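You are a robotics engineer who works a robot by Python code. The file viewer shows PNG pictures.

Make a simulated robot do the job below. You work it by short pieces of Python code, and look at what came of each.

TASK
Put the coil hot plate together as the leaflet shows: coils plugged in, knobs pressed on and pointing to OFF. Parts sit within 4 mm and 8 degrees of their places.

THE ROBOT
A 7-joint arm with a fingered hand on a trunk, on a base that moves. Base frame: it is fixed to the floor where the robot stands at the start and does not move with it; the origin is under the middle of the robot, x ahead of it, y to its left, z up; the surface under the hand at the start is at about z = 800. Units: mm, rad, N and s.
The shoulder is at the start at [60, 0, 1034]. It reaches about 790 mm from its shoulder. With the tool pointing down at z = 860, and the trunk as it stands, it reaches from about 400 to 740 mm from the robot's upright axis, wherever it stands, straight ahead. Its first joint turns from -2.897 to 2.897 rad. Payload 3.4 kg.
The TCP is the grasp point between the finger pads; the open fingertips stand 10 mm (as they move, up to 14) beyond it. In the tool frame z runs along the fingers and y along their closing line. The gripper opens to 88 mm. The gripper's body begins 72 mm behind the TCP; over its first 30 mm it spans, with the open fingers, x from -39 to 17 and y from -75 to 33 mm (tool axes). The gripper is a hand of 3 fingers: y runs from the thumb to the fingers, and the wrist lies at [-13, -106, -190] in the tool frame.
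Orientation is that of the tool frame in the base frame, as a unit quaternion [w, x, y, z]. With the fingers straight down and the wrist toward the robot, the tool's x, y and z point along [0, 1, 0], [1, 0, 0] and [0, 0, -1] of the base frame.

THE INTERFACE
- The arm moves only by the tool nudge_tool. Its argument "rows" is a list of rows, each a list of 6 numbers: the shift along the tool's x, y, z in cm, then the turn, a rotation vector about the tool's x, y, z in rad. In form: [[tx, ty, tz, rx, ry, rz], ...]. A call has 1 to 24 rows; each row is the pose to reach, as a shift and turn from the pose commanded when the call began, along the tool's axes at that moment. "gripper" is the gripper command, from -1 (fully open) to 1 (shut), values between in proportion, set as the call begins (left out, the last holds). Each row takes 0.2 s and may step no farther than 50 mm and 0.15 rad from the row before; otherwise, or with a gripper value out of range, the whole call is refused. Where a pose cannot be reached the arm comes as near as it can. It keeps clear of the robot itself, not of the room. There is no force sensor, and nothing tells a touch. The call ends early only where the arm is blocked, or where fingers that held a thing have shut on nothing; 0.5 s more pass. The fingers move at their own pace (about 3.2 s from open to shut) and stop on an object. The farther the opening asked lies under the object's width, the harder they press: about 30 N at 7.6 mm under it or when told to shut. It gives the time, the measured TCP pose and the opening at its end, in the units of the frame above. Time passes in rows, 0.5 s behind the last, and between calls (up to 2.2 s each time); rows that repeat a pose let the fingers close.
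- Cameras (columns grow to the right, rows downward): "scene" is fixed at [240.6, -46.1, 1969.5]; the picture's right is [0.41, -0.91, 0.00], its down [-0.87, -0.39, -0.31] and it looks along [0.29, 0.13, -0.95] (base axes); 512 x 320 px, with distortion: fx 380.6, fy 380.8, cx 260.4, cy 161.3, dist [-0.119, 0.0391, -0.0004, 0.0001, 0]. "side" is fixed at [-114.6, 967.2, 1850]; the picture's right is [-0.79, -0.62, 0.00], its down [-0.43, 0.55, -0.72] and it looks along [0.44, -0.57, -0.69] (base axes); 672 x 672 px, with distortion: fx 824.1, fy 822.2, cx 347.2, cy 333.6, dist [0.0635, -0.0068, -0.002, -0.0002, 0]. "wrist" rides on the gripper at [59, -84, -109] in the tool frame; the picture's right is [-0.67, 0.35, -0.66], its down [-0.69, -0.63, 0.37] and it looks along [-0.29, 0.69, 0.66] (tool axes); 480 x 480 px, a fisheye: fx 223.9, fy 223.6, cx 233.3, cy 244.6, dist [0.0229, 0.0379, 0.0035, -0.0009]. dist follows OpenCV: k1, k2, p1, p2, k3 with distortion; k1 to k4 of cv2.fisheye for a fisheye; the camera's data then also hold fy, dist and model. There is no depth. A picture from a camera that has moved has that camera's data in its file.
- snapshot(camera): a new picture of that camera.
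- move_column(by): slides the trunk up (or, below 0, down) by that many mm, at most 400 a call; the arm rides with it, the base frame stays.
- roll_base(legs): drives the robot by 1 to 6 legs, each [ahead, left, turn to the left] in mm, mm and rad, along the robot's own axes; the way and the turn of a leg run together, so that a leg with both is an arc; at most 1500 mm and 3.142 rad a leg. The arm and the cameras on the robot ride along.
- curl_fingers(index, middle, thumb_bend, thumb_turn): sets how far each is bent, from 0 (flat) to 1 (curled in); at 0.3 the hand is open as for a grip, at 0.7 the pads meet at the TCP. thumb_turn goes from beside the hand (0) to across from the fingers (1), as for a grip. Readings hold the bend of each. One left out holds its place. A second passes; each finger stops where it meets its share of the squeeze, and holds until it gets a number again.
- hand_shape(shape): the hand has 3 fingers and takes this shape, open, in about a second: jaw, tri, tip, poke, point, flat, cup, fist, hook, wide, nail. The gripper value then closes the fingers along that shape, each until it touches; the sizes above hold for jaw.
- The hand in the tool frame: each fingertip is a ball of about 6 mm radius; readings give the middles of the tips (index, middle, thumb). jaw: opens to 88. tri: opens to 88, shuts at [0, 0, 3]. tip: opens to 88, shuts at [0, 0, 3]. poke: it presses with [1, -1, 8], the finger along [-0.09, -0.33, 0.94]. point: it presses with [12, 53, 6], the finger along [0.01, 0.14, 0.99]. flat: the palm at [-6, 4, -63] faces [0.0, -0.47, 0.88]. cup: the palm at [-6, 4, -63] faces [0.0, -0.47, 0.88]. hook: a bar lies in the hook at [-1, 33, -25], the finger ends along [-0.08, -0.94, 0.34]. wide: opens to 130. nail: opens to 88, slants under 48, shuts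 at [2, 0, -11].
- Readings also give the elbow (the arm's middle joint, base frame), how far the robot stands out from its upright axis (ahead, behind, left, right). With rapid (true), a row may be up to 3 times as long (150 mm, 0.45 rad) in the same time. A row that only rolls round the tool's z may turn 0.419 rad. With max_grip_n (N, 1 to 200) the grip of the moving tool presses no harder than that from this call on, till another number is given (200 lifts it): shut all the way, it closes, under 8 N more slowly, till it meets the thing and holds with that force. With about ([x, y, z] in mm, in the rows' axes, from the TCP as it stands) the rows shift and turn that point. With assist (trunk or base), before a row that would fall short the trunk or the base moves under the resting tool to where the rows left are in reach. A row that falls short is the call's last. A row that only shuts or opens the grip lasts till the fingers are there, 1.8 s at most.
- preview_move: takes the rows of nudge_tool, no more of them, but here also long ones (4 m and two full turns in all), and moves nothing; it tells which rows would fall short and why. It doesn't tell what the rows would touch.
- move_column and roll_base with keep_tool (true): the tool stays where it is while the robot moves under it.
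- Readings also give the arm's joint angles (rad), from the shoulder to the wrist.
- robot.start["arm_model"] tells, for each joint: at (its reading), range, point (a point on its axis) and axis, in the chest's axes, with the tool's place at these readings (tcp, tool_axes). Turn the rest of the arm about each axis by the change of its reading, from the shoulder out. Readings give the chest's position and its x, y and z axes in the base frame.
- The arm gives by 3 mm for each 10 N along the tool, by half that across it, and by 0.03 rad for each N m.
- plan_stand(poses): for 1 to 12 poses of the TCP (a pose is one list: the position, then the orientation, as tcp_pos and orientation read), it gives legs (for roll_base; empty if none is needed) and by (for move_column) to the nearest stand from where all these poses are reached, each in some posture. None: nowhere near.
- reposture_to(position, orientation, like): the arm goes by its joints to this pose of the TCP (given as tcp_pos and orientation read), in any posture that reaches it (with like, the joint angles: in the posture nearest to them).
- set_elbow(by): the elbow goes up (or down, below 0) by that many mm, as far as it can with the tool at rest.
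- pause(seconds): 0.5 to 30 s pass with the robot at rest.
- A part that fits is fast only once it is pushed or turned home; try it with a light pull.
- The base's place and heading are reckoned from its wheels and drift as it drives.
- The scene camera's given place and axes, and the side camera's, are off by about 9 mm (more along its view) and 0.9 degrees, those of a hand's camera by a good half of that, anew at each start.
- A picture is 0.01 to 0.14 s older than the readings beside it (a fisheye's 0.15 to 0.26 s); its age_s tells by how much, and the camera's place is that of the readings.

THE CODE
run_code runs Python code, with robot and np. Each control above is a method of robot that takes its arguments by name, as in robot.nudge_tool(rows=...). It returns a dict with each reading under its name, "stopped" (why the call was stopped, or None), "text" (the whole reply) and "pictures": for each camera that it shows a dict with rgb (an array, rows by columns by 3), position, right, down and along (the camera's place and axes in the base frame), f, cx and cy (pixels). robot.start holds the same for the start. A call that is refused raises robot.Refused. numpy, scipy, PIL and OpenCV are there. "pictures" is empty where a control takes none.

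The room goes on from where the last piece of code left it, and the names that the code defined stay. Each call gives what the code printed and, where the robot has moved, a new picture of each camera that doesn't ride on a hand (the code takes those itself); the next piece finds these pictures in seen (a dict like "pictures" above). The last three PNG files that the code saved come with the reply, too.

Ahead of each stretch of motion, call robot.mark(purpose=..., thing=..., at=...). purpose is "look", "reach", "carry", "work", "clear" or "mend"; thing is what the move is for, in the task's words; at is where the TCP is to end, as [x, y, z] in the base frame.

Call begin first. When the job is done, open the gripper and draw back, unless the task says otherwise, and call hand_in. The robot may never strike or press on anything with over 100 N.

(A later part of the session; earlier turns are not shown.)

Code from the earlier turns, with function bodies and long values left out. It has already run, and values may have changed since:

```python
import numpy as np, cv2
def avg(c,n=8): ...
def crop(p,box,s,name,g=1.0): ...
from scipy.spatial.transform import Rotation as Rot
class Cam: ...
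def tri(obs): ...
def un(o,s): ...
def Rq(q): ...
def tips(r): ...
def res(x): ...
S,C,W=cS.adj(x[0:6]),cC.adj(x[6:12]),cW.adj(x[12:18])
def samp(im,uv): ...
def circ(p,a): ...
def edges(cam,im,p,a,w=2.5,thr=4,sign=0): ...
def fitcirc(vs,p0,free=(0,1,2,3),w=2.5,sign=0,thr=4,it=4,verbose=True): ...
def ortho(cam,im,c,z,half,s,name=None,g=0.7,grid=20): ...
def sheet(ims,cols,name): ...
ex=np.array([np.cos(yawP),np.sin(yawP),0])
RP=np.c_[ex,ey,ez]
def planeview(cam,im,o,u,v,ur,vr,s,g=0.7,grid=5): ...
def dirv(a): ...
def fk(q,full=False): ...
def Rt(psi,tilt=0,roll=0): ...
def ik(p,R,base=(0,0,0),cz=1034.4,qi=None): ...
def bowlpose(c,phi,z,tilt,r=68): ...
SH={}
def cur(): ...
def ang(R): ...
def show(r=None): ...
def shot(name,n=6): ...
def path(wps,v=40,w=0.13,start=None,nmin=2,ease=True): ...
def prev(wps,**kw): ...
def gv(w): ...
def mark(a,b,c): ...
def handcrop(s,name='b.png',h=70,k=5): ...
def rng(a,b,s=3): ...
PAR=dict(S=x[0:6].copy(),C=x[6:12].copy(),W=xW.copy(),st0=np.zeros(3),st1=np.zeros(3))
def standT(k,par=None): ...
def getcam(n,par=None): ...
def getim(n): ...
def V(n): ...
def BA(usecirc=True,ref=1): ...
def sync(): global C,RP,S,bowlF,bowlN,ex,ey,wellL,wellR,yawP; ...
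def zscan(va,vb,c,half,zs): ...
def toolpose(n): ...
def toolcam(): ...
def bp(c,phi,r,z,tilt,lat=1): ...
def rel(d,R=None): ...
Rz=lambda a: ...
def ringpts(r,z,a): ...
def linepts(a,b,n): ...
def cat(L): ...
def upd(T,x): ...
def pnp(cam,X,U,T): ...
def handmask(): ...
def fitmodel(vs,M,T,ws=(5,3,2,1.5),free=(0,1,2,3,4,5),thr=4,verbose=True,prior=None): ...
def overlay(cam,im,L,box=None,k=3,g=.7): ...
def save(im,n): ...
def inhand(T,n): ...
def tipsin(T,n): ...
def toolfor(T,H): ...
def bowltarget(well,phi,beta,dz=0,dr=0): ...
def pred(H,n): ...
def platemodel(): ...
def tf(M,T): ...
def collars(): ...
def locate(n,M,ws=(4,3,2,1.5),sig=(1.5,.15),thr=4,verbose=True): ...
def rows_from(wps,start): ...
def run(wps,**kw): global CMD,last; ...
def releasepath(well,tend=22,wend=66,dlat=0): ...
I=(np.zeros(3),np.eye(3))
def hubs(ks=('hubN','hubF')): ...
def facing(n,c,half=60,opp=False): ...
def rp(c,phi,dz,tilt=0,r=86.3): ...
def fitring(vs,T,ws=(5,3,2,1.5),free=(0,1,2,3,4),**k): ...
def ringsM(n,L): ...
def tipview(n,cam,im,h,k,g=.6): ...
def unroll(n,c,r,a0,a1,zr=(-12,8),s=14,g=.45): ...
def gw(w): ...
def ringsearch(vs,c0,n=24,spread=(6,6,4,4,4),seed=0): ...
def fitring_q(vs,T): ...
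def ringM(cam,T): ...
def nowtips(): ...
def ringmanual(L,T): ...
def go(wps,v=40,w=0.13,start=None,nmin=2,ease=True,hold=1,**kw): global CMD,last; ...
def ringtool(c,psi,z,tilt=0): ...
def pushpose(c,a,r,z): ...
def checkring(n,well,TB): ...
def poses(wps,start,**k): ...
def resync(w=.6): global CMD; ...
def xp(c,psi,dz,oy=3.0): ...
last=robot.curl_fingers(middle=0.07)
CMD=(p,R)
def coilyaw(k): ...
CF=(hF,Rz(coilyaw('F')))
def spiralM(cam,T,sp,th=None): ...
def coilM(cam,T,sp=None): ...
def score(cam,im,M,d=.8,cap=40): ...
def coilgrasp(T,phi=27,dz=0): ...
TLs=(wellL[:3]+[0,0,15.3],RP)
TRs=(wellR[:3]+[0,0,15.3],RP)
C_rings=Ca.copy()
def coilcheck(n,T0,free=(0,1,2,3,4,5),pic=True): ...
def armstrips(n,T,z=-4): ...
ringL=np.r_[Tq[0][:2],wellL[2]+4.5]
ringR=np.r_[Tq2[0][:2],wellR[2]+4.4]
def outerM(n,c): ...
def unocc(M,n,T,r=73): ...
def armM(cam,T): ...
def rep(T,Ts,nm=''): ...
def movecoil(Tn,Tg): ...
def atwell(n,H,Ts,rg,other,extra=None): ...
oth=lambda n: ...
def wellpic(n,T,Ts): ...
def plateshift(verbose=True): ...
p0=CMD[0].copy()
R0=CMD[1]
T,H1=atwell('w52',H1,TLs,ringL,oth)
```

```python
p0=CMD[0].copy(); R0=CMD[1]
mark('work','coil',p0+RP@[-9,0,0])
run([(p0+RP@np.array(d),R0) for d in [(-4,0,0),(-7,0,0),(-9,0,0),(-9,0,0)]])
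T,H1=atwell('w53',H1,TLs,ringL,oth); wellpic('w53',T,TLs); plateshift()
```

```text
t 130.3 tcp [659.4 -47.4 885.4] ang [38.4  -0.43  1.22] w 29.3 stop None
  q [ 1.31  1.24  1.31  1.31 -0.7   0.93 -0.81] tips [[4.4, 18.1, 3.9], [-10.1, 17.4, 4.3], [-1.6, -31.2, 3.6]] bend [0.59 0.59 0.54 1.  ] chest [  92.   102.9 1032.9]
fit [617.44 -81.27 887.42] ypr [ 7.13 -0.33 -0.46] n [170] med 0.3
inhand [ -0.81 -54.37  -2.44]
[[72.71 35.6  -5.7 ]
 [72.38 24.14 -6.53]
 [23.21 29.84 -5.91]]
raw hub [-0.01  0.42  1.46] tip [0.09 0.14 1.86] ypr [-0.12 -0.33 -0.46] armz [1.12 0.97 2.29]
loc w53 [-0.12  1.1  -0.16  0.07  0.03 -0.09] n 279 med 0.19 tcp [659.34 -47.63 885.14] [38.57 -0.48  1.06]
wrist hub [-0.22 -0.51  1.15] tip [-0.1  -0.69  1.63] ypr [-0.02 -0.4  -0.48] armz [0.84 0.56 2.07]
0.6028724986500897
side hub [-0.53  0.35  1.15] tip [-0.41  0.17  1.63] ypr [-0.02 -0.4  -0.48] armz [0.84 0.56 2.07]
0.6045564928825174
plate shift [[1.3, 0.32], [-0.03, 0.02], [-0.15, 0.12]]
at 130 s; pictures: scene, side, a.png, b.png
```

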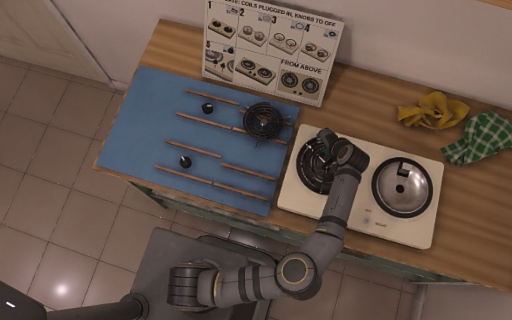

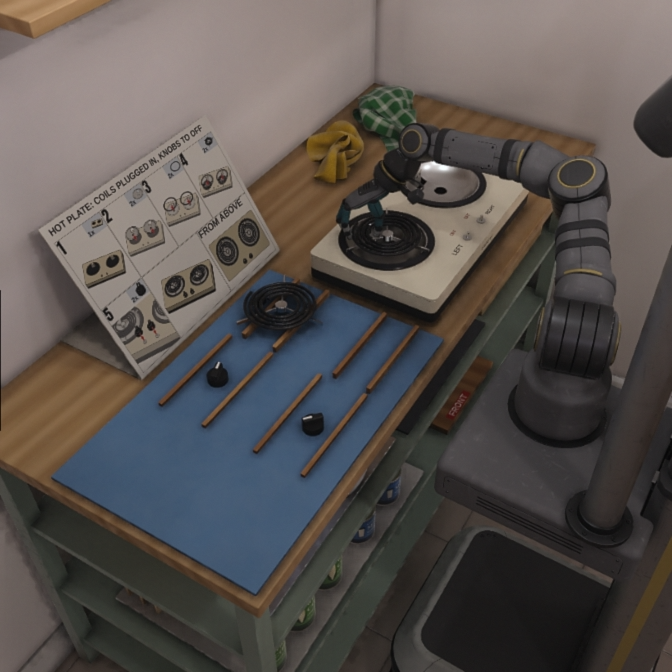

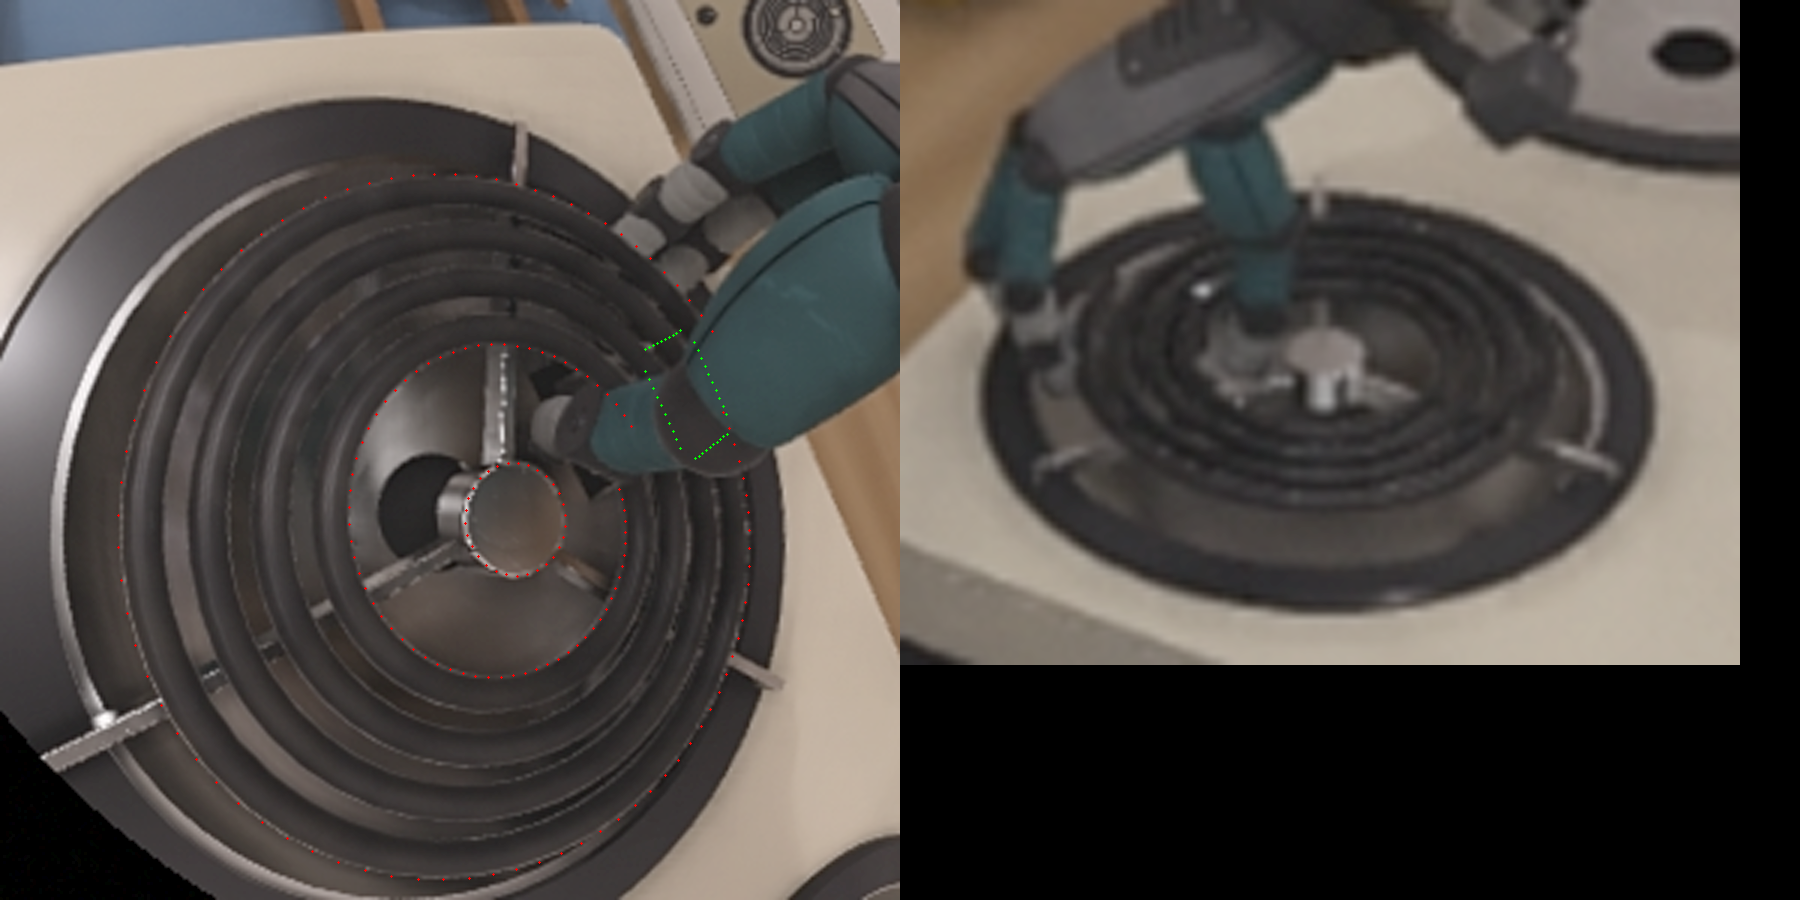

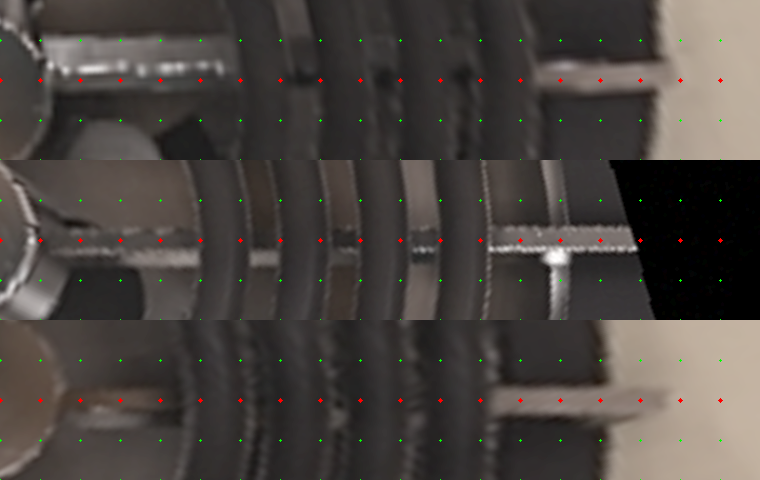

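```python
f=lambda u,k:(np.array(u,float)+.5)/k-.5
Lc=[tri([(S,f(a,1.5)),(C,f(b,2))]) for a,b in [((419,377),(641,214)),((213,568),(403,153)),((309,176),(689,44))]]
print(Lc); A,B,Cc=[l[0] for l in Lc]; nL=np.cross(B-A,Cc-A); nL/=np.linalg.norm(nL); nL*=-np.sign(nL[0]); print(nL)
G=coilgrasp(CF,dz=-1.2); G=(G[0],G[1]@Rot.from_euler('X',-2,degrees=True).as_matrix()); print(G[0],ang(G[1]))
for q in [(5,39,3),(-15,39,3),(-24,62,-20),(-24,62,-60),(20,62,-20)]: print(q,(G[0]+G[1]@q-A)@nL)
r=robot.preview_move(rows=rows_from([rel([0,0,30]),(G[0]+[0,0,24],G[1]),G],CMD)); print(r['text'])
```

```text
[(array([823.11,   9.67, 799.63]), [0.58, 0.35]), (array([763.59, 428.09, 808.41]), [0.44, 0.22]), (array([ 969.51,   29.83, 1061.81]), [1.56, 1.01])]
[-0.86 -0.13  0.49]
[726.98 187.53 833.32] [38.65 -2.   -0.  ]
(5, 39, 3) 47.540741249336676
(-15, 39, 3) 38.85848718769802
(-24, 62, -20) 29.875755911021255
(-24, 62, -60) 50.55703815619411
(20, 62, -20) 48.97671484662642
every row is in reach
fingertips at the last pose, as now bent (base frame): [[737.0, 204.0, 829.0], [747.0, 192.0, 829.0], [704.0, 167.0, 829.0]]
at 130 s; pictures: scene, side
```

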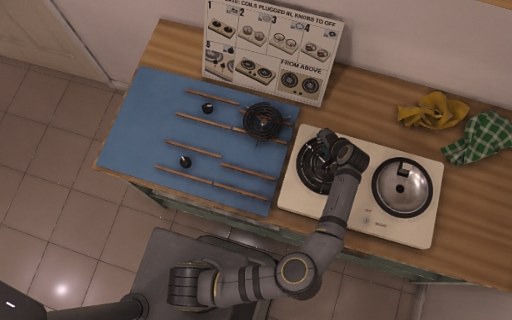

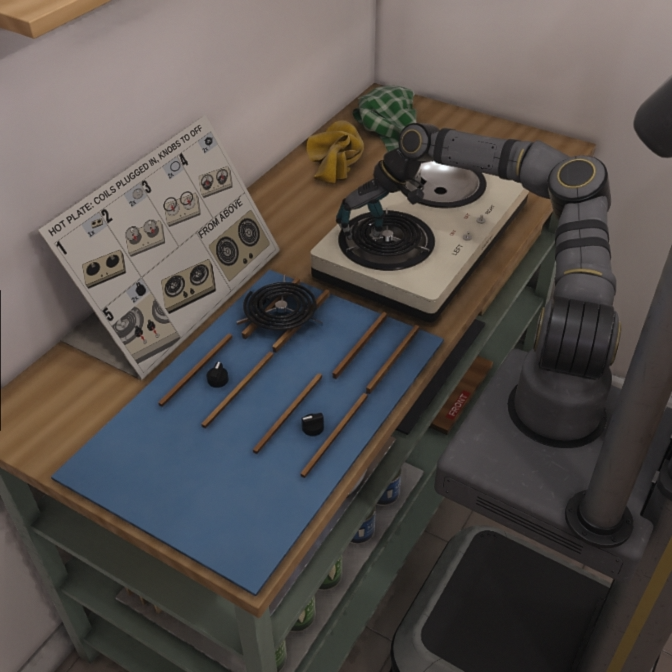

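```python
p0=CMD[0].copy(); R0=CMD[1]
mark('clear','coil',p0+[0,0,16])
run([(p0+np.array([0,0,z]),R0) for z in [.5,1,1.5,2.5,7,16]],gripper=gw(54))
assert last['grip_width']>48 and not last['stopped']
mark('reach','coil',G[0])
go([(p0+[4,20,32],R0),(np.array([712,140,895.]),G[1]),(G[0]+[0,0,22],G[1])],v=32,hold=3)
T=coilcheck('w54',CF,free=(0,1,2))
Sa=avg('side',4)['rgb'];Ca=avg('scene',4)['rgb']
Tf=fitmodel([(S,Sa,coilM(S,TLs)),(C,Ca,coilM(C,TLs))],None,TLs,ws=(2,1.5),free=(0,1,2)); rep(Tf,TLs,'left coil'); plateshift()
```

```text
t 133.0 tcp [657.3 -46.4 902. ] ang [38.56 -0.02  1.28] w 53.4 stop None
  q [ 1.31  1.21  1.32  1.3  -0.68  0.96 -0.81] tips [[4.8, 33.2, 2.3], [-8.9, 33.0, 2.9], [-0.4, -33.8, 1.5]] bend [0.45 0.46 0.46 0.99] chest [  91.6  103.6 1032.4]
t 135.5 tcp [726.4 187.8 855.6] ang [38.66 -1.54 -0.02] w 54.2 stop None
  q [ 0.75  1.18  1.1   1.3  -0.85  0.61 -0.3 ] tips [[4.8, 33.2, 2.3], [-8.9, 33.0, 2.9], [-0.7, -34.2, 3.1]] bend [0.46 0.46 0.45 0.99] chest [  92.6  103.9 1033.5]
[728.09 187.01 855.44] [38.72 -1.71 -0.18]
fit [685.39 156.32 833.27] ypr [7.35 0.   0.  ] n [156] med 0.3
d [ 1.11 -0.77 -0.4 ]
[[85.79 32.71 20.84]
 [86.37 23.59 20.28]
 [18.74 20.67 18.04]]
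0.6030285220383386
0.60396172203888
fit [614.58 -82.63 886.35] ypr [7.24 0.   0.  ] n [149, 114] med 0.26
left coil hub [-3.02 -0.58  0.39] tip [-3.02 -0.58  0.39] ypr [0. 0. 0.] armz [0.39 0.39 0.39]
0.6033855485852098
plate shift [[34.34, 65.03], [-0.45, 0.22], [-0.09, 0.12]]
at 136 s; pictures: scene, side, a.png
```

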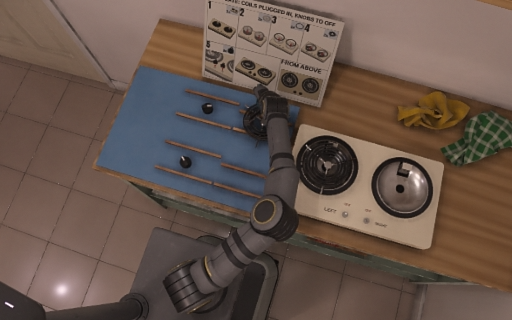

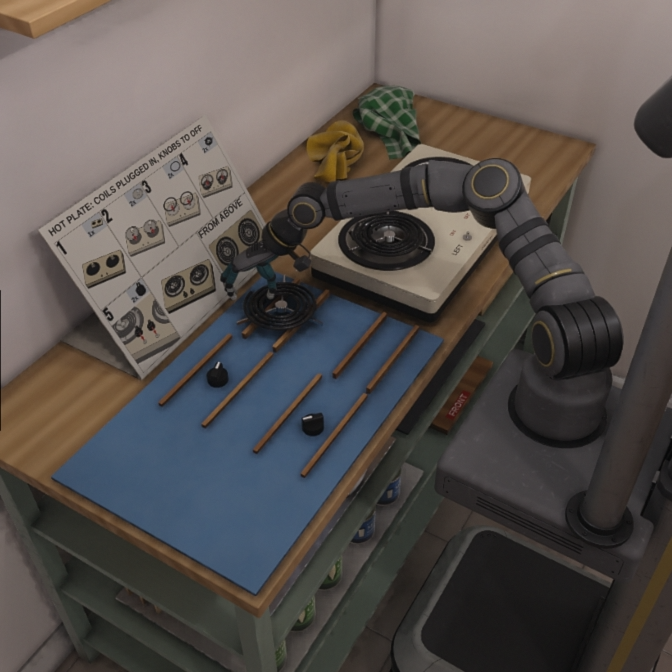

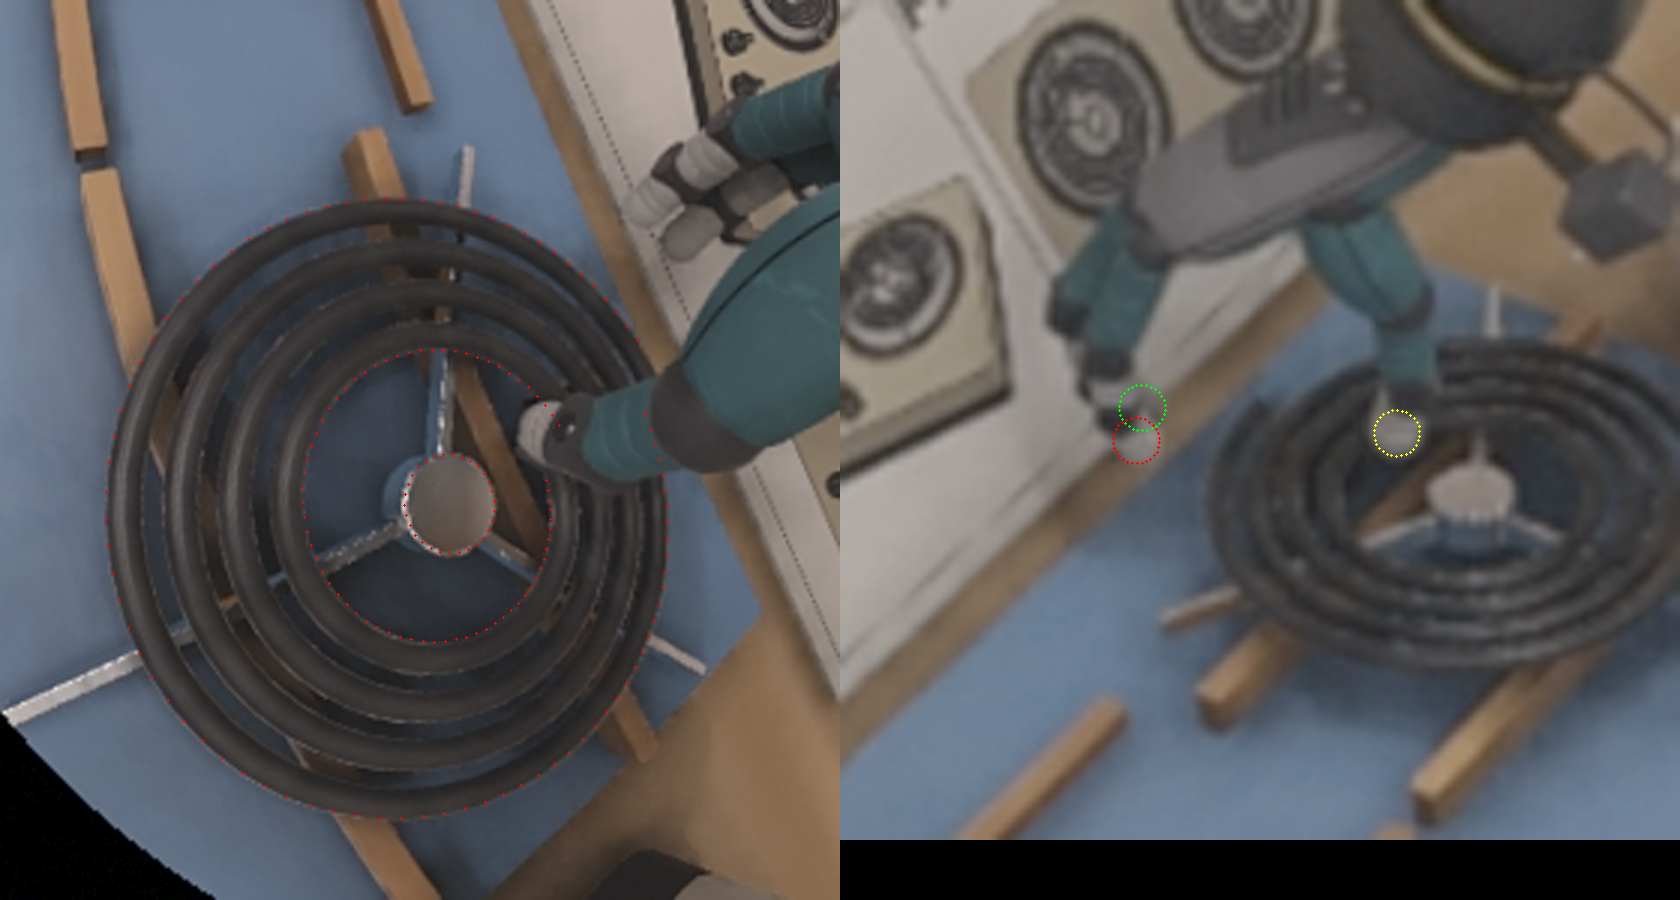

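```python
u=S.proj(TLs[0])[0].astype(int); box=(u[0]-55,u[1]-35,u[0]+55,u[1]+45)
uc=C.proj(TLs[0])[0].astype(int); boxc=(uc[0]-38,uc[1]-38,uc[0]+38,uc[1]+38)
sheet([overlay(S,SH[k]['S'],[(coilM(S,TLs),TLs)],box,6) for k in ('w52','w53','w54')]+[overlay(C,SH[k]['C'],[(coilM(C,TLs),TLs)],boxc,8) for k in ('w52','w53','w54')],3,'a.png')
for k in ('w51','w52','w53','w54'):
    Tf=fitmodel([(S,SH[k]['S'],coilM(S,TLs))],None,(TLs[0]+[0,0,.4],RP),ws=(2,1.5),free=(0,1),verbose=False); rep(Tf,TLs,k)
```

```text
w51 hub [0.26 0.11 0.4 ] tip [0.26 0.11 0.4 ] ypr [0. 0. 0.] armz [0.4 0.4 0.4]
w52 hub [0.02 0.1  0.4 ] tip [0.02 0.1  0.4 ] ypr [0. 0. 0.] armz [0.4 0.4 0.4]
w53 hub [-0.34 -0.2   0.4 ] tip [-0.34 -0.2   0.4 ] ypr [0. 0. 0.] armz [0.4 0.4 0.4]
w54 hub [-3.02 -0.55  0.4 ] tip [-3.02 -0.55  0.4 ] ypr [0. 0. 0.] armz [0.4 0.4 0.4]
at 136 s; pictures: a.png
```

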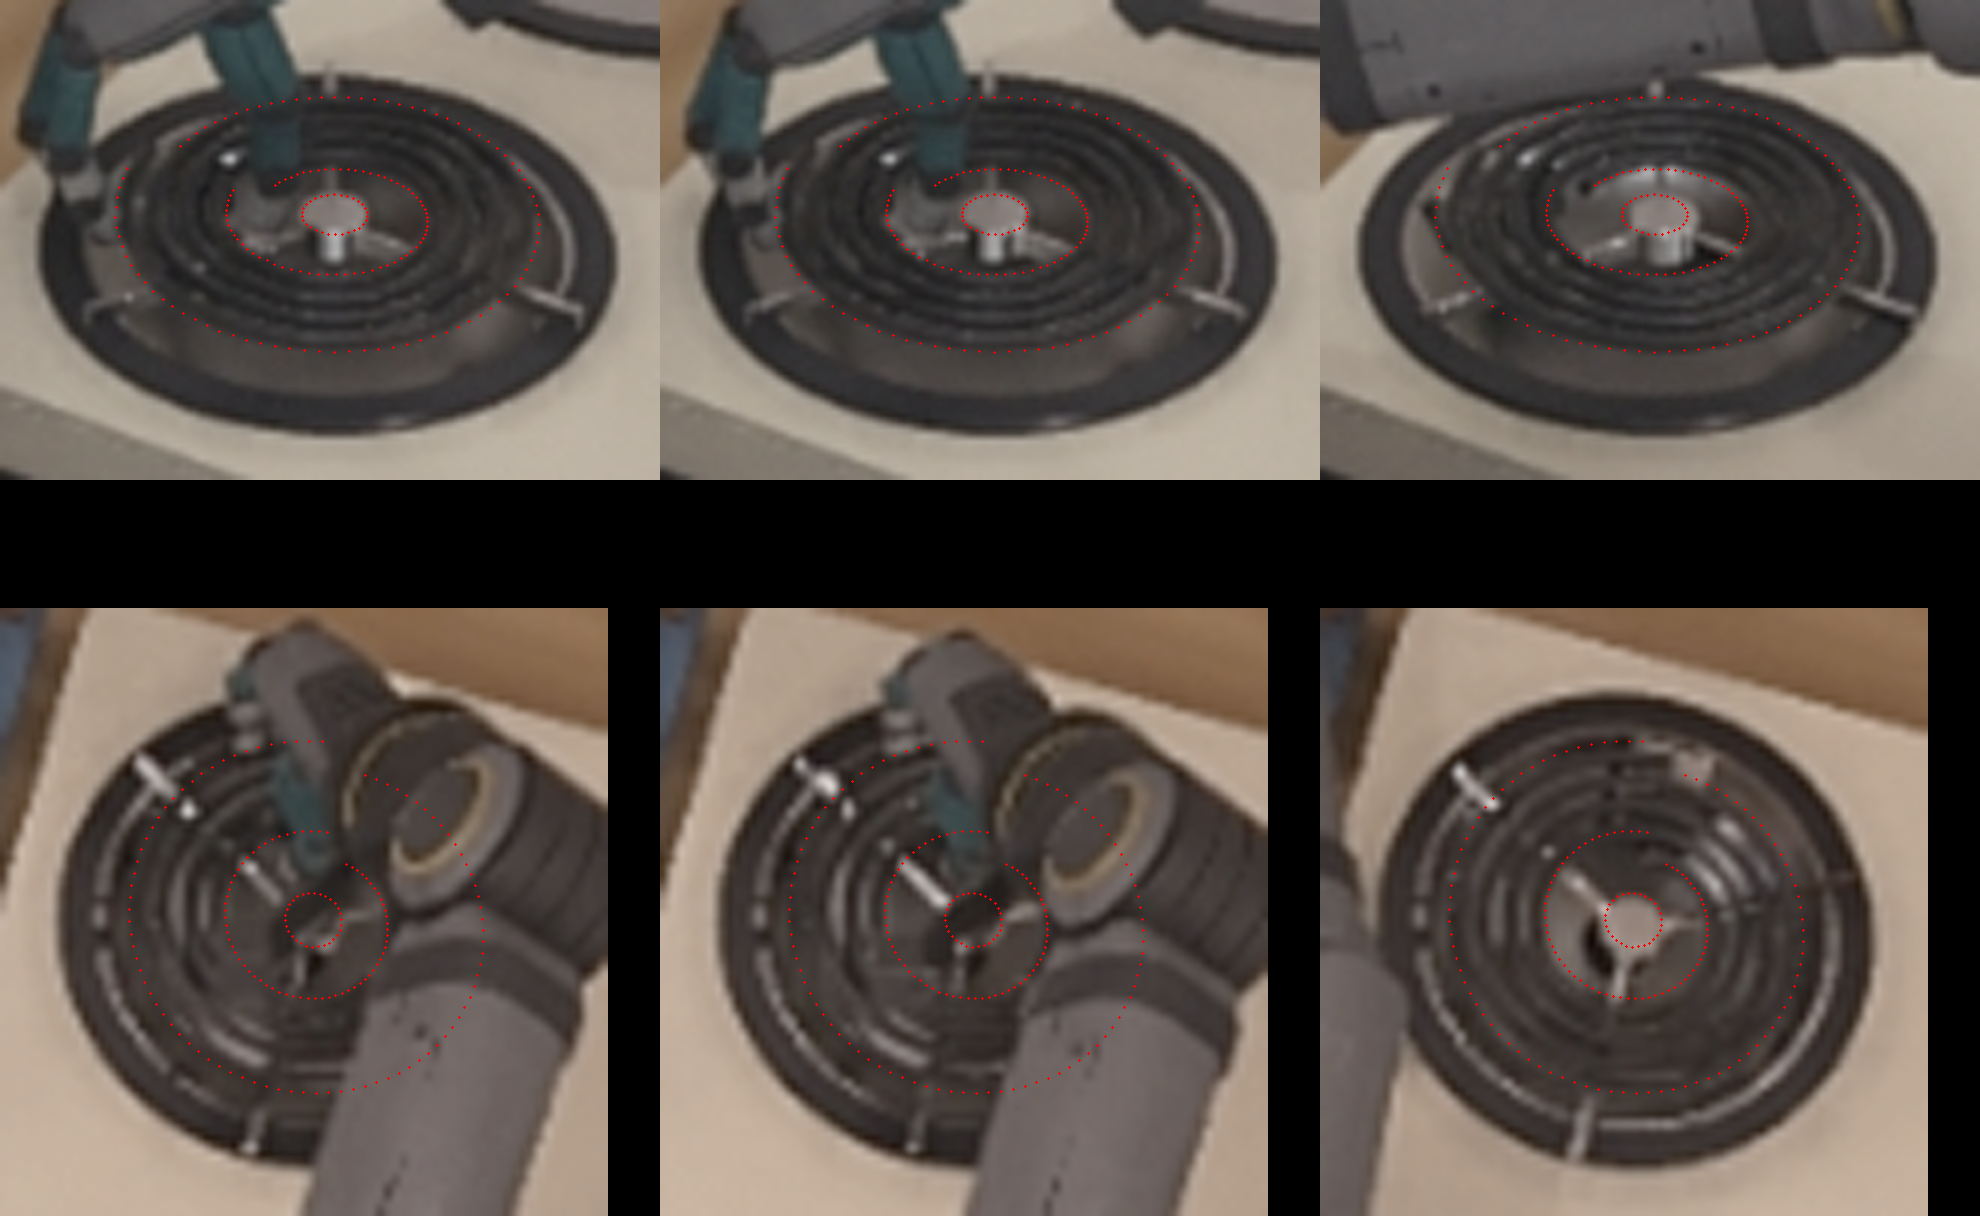

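```python
d=CF[1]@np.array([1.4,2.3,-20.2])
tgt=rel(d); mark('reach','coil',tgt[0])
go([rel(d*[1,1,.5]),tgt],v=9,hold=1)
T=coilcheck('w55',CF,free=(0,1,2))
```

```text
t 136.6 tcp [727.4 189.6 834.6] ang [38.66 -1.54 -0.02] w 54.6 stop None
  q [ 0.73  1.21  1.07  1.3  -0.87  0.57 -0.3 ] tips [[4.8, 33.2, 2.3], [-8.9, 33.0, 2.9], [0.7, -35.1, 2.3]] bend [0.46 0.46 0.45 0.99] chest [  92.5  103.9 1033.5]
[728.8  189.02 835.42] [38.62 -1.63 -0.2 ]
fit [685.3  155.61 831.98] ypr [7.35 0.   0.  ] n [151] med 0.22
d [ 0.94 -1.47 -1.69]
[[88.17 33.7   2.07]
 [88.46 24.8   1.52]
 [19.82 30.25  0.15]]
at 137 s; pictures: scene, side, a.png
```

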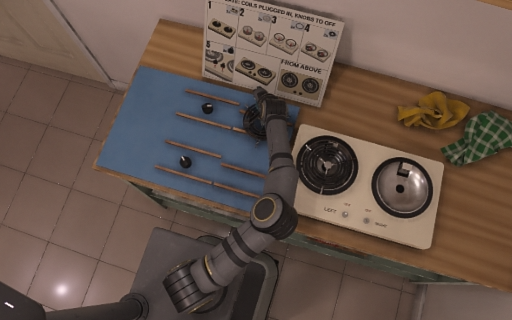

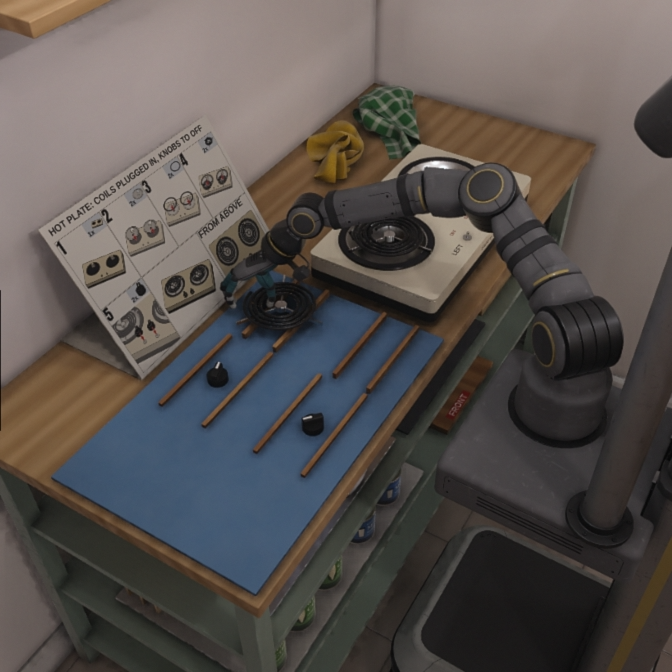

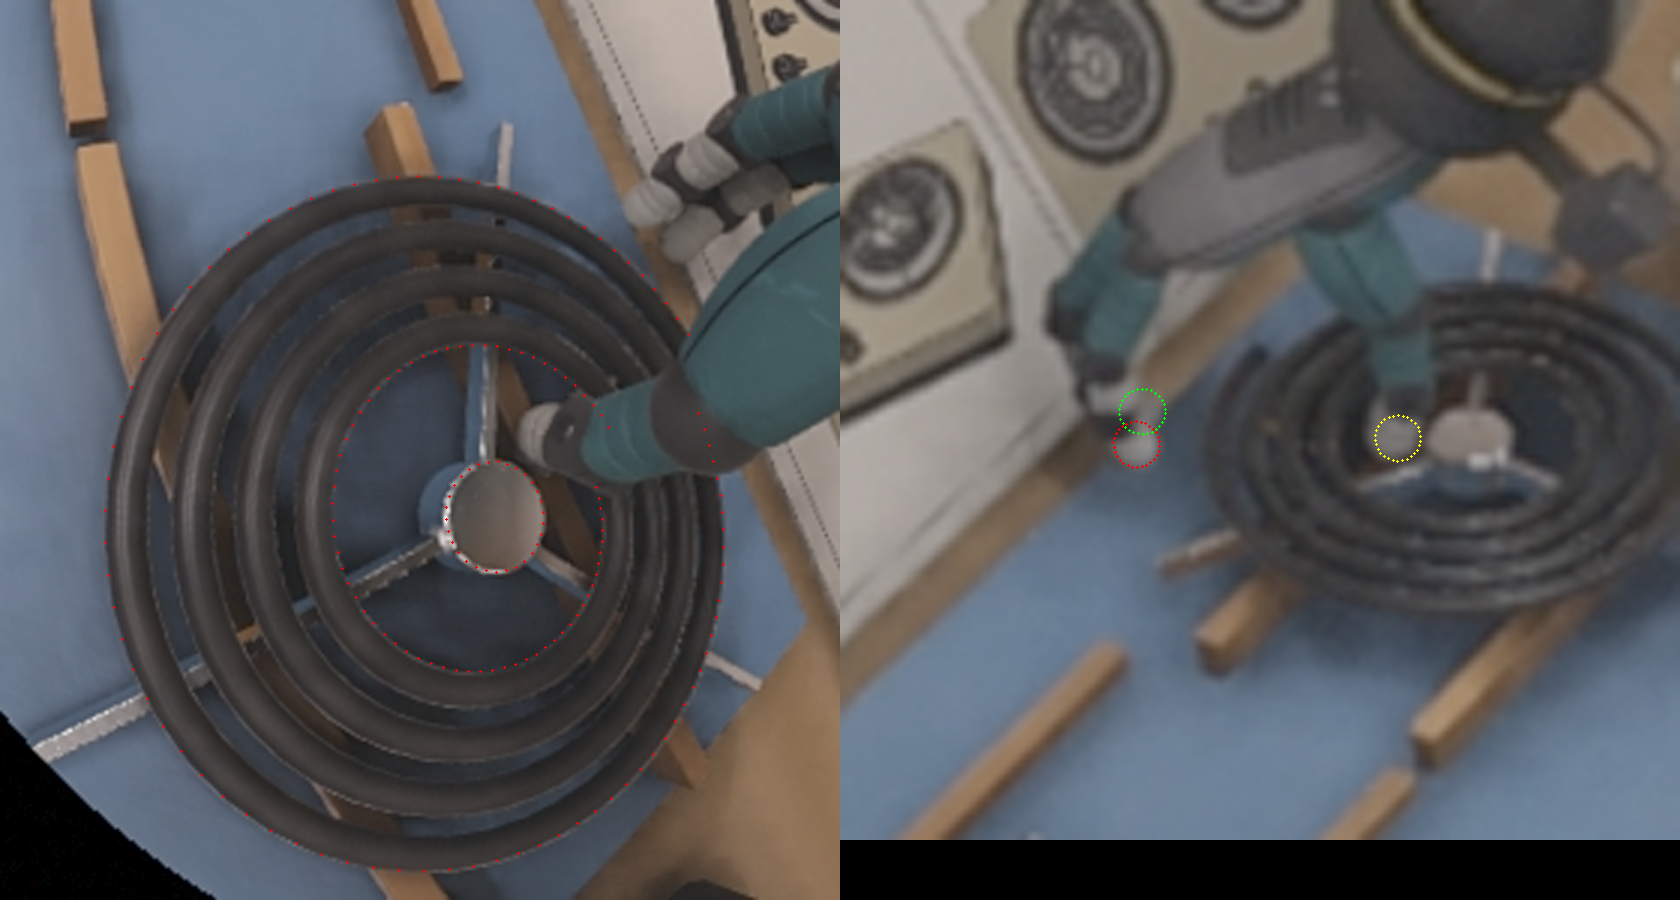

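```python
tgt=rel([0,0,-.6])
run([tgt]*5,gripper=1.0,max_grip_n=18)
T=coilcheck('w56',CF,pic=False); H2=inhand(T,'w56')
z=tipsin(T,'w56')[:,2]
assert 27<last['grip_width']<42 and z.max()<1.0
mark('carry','coil',toolfor((TRs[0]-19*ex,RP),H2)[0])
go([rel([0,0,20]),rel([-3,-4,100])],v=18,hold=1)
s=shot('w57',2); T=coilcheck('w57',pred(H2,'w57')); H2=inhand(T,'w57')
```

```text
t 138.9 tcp [726.8 192.9 833.7] ang [38.66 -1.54 -0.02] w 32.1 stop None
  q [ 0.73  1.21  1.07  1.3  -0.87  0.56 -0.29] tips [[4.7, 17.1, 3.1], [-9.8, 16.4, 2.7], [-0.1, -31.7, 2.6]] bend [0.6  0.6  0.51 1.  ] chest [  92.6  103.9 1033.5]
[727.68 191.55 833.62] [38.66 -1.6  -0.13]
fit [685.15 156.9  833.86] ypr [7.35 0.07 0.17] n [147] med 0.2
d [ 0.95 -0.17  0.19]
[[72.22 35.42 -2.93]
 [71.93 23.86 -2.47]
 [23.24 32.24 -3.74]]
t 140.7 tcp [723.4 187.6 934.2] ang [38.57 -1.79 -0.28] w 32.0 stop None
  q [ 0.79  1.06  1.21  1.28 -0.79  0.76 -0.29] tips [[4.7, 17.1, 3.1], [-9.8, 16.4, 2.7], [-0.1, -31.7, 2.6]] bend [0.6  0.6  0.51 1.  ] chest [  92.7  104.  1033.7]
[724.1  187.77 936.03] [38.61 -1.77 -0.19]
fit [681.03 153.19 934.62] ypr [ 7.28 -1.72  1.56] n [164] med 0.29
d [-0.5  0.1 -1.5]
[[72.47 35.12 -4.09]
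 [72.27 23.61 -3.52]
 [23.52 31.35 -3.1 ]]
at 141 s; pictures: scene, side, a.png
```

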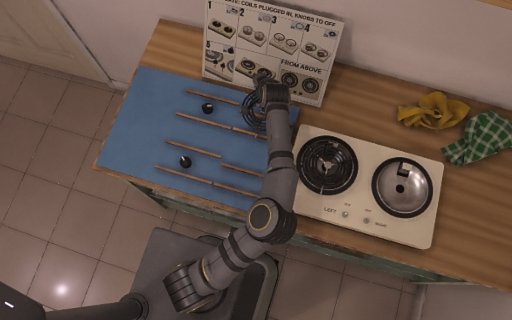

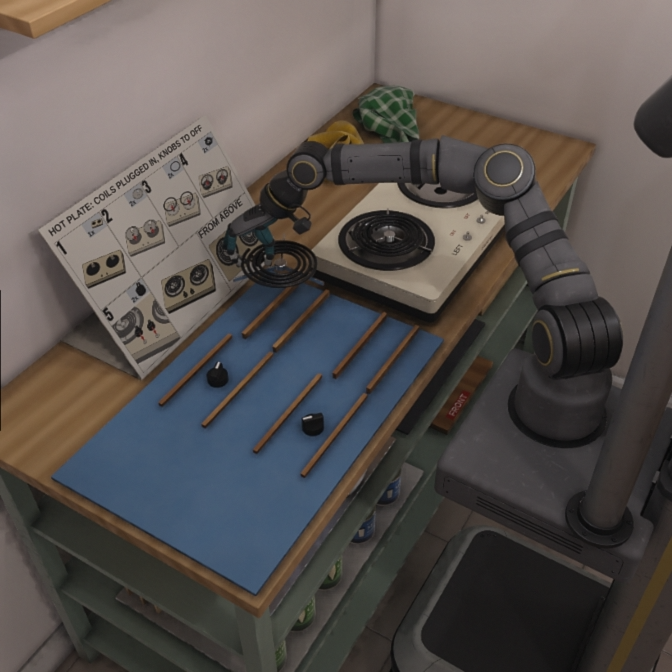

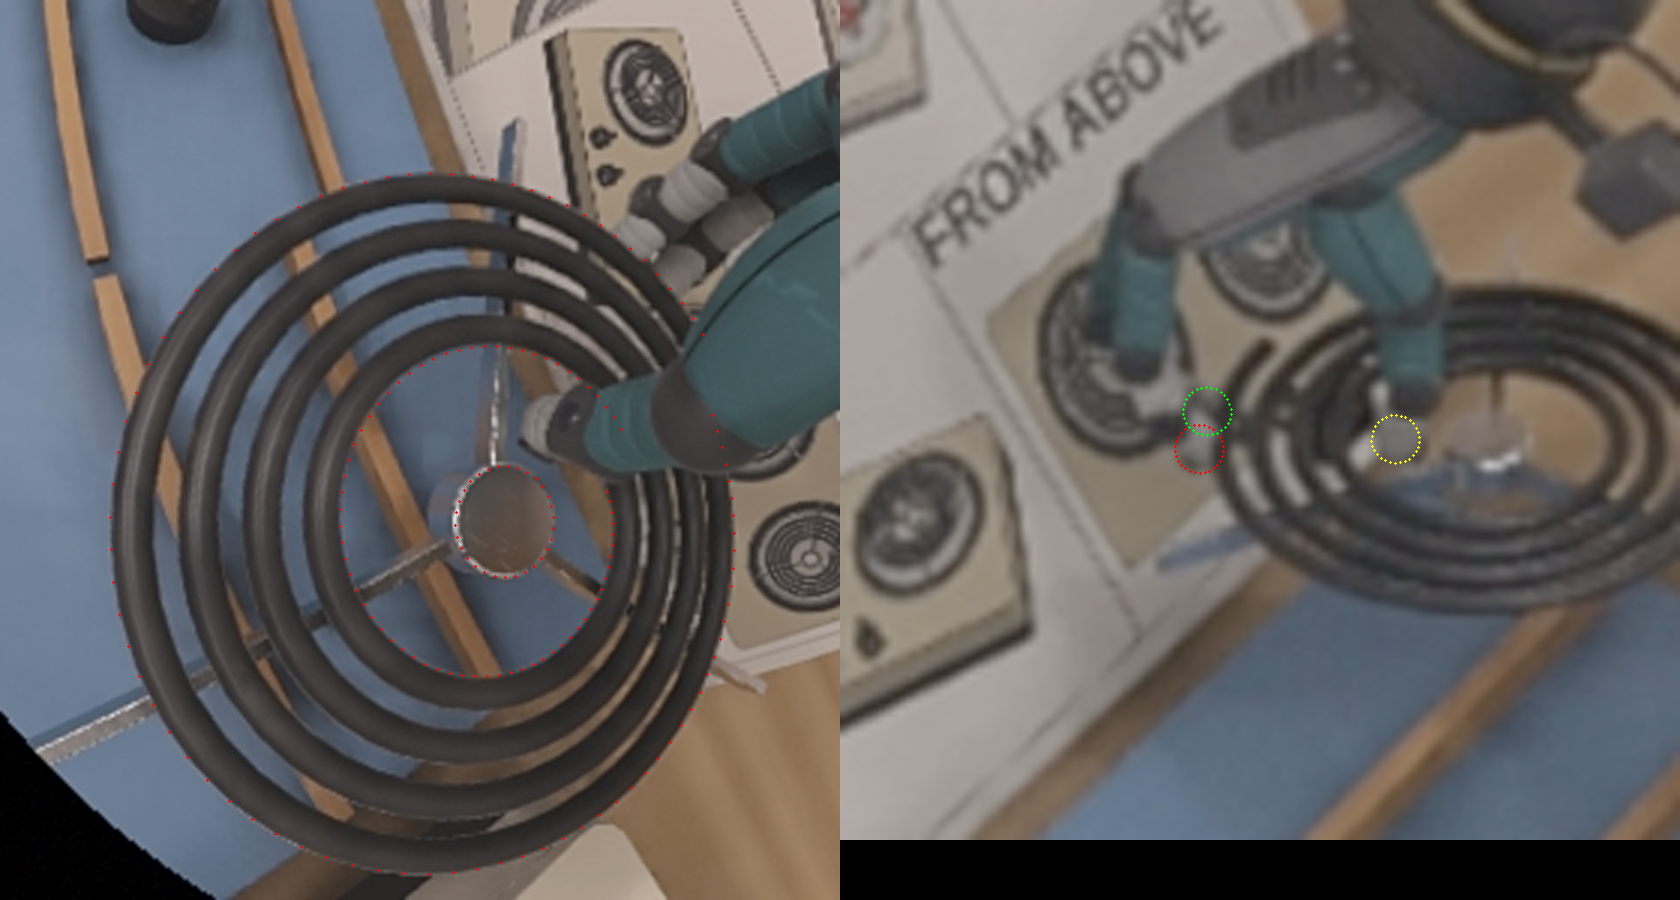

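```python
before=cur(); b0=np.array(last['robot x, y, heading']); c0=np.array(last['chest position'])
last=robot.roll_base(legs=[[0,-170,0]]); show(); print(last['robot x, y, heading'],last['text'][:0])
PAR['st3']=PAR['st2'].copy(); STAND=3
CMD=(CMD[0]+np.array(last['chest position'])-c0,CMD[1]); print(CMD[0],cur()[0])
s=shot('w58',3); T=coilcheck('w58',pred(H2,'w58'),pic=False); H2=inhand(T,'w58')
cam,im=V('w58'); save(overlay(cam,im,[(outerM('w58',ringL),I),(outerM('w58',ringR),I)],None,2),'a.png')
```

```text
t 142.4 tcp [744.3  14.2 934.9] ang [38.92 -1.84 -0.14] w 31.1 stop None
  q [ 0.79  1.06  1.21  1.28 -0.79  0.76 -0.29] tips [[5.9, 16.4, 3.8], [-9.8, 16.4, 2.7], [-0.1, -31.7, 2.6]] bend [0.6  0.6  0.51 1.  ] chest [ 114.8  -70.8 1033.8]
[112.8, -72.7, 0.125] 
[747.18  11.19 934.62] [744.3  14.2 934.9]
[745.6   13.45 934.37] [38.8  -1.84 -0.23]
fit [703.63 -22.38 933.5 ] ypr [ 7.5  -1.01  0.53] n [162] med 0.31
d [ 0.83 -1.21  0.6 ]
[[72.   37.28 -3.84]
 [72.06 24.77 -2.7 ]
 [23.55 34.97 -3.21]]
at 142 s; pictures: scene, side, a.png
```

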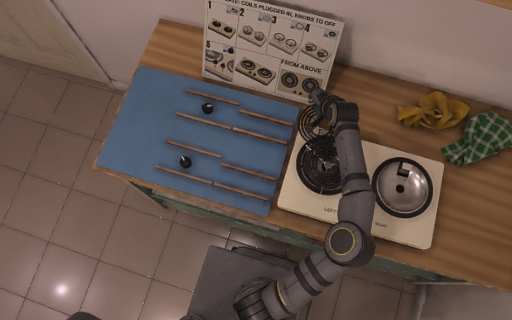

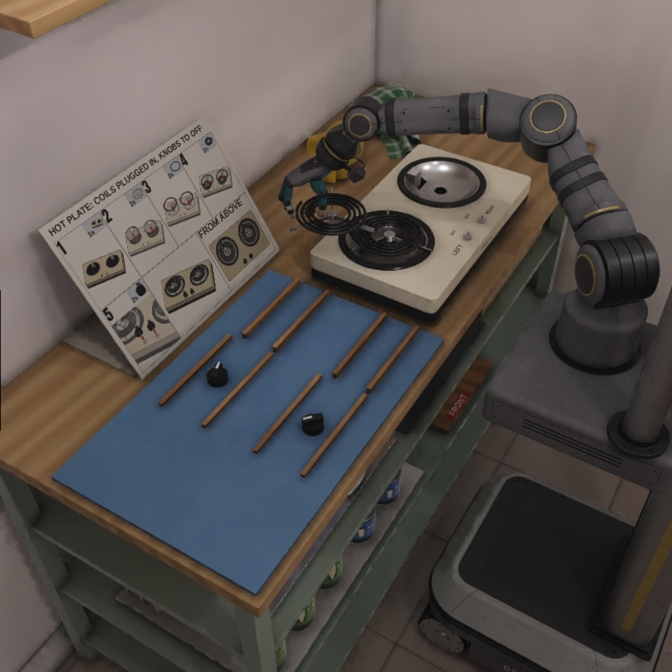

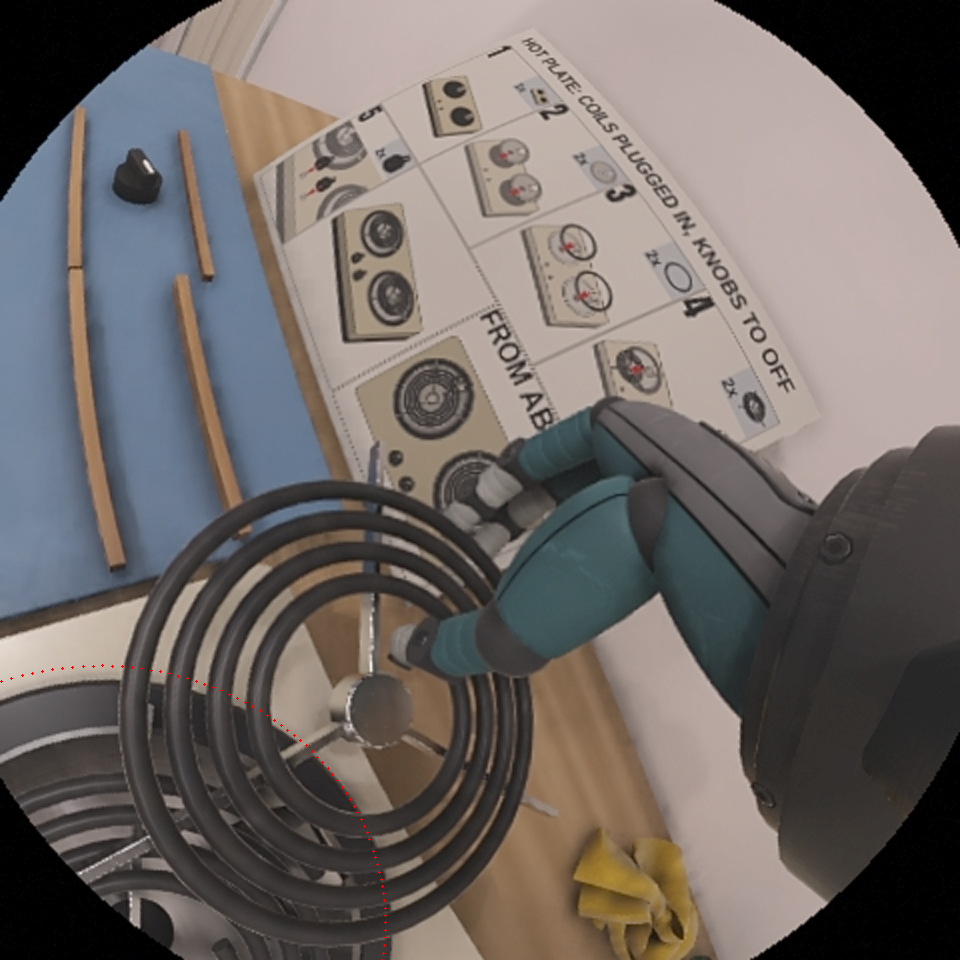

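```python
Sa=avg('side',4)['rgb'];Ca=avg('scene',4)['rgb']
Tf=fitmodel([(S,Sa,coilM(S,T))],None,T,ws=(3,2,1.5),free=(0,1)); off=Tf[0]-T[0]; print('offset',off)
assert np.linalg.norm(off)<8
dR=Rot.from_euler('z',.2,degrees=True).as_matrix(); CMD=(toolpose('w58')[0]+off,dR@CMD[1])
PAR['st3'][:2]+=off[:2]*.8
P2=toolfor((TRs[0]-21*ex+[0,0,14],RP),H2); print(P2[0],ang(P2[1]))
wps=[(np.array([700,-150,936.]),P2[1]),(P2[0]+[0,26,26],P2[1]),P2]
print(robot.preview_move(rows=rows_from(wps+[(P2[0]+[28,4,-14],P2[1])],CMD))['text'])
mark('carry','coil',P2[0]-[0,0,14])
go(wps,v=26,hold=3)
s=shot('w59',2)
oth2=lambda n: unocc(outerM(n,ringL),n,TLs)
T,H2=atwell('w59',H2,TRs,ringR,oth2); wellpic('w59',T,TRs)
```

```text
0.6030596769195744
0.6034281000234858
fit [702.49 -18.12 933.5 ] ypr [ 7.5  -1.01  0.53] n [171] med 0.28
offset [-1.14  4.26  0.  ]
[ 668.24 -280.23  899.7 ] [38.54 -0.7  -0.15]
every row is in reach
fingertips at the last pose, as now bent (base frame): [[705.0, -266.0, 883.0], [715.0, -277.0, 884.0], [671.0, -300.0, 884.0]]
t 145.7 tcp [ 666.6 -285.5  902.6] ang [38.67 -0.41 -0.31] w 29.8 stop None
  q [ 1.36  1.27  1.34  1.16 -0.68  1.06 -0.96] tips [[4.6, 16.5, 4.1], [-8.8, 15.9, 3.3], [1.2, -32.3, 1.7]] bend [0.6  0.61 0.55 1.  ] chest [ 114.5  -71.2 1033.3]
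fit [ 621.55 -316.97  903.64] ypr [ 7.34 -0.1   1.03] n [160] med 0.33
inhand [  0.72 -55.6   -1.49]
[[72.2  34.29 -5.66]
 [72.14 23.64 -4.59]
 [23.3  32.31 -3.2 ]]
raw hub [-25.65  -0.53  17.72] tip [-25.62  -0.1   17.84] ypr [ 0.1  -0.1   1.03] armz [19.11 17.58 16.47]
loc w59 [ 1.02 -0.57  1.7   0.24 -0.11 -0.21] n 217 med 0.1 tcp [ 667.39 -281.59  902.58] [38.98 -0.65 -0.33]
wrist hub [-23.39   0.16  17.52] tip [-23.36   1.01  17.66] ypr [ 0.44 -0.12  1.04] armz [18.94 17.35 16.27]
0.6028552254021325
side hub [-24.54   3.16  17.52] tip [-24.51   4.    17.66] ypr [ 0.44 -0.12  1.04] armz [18.94 17.35 16.27]
at 146 s; pictures: scene, side, a.png, b.png
```

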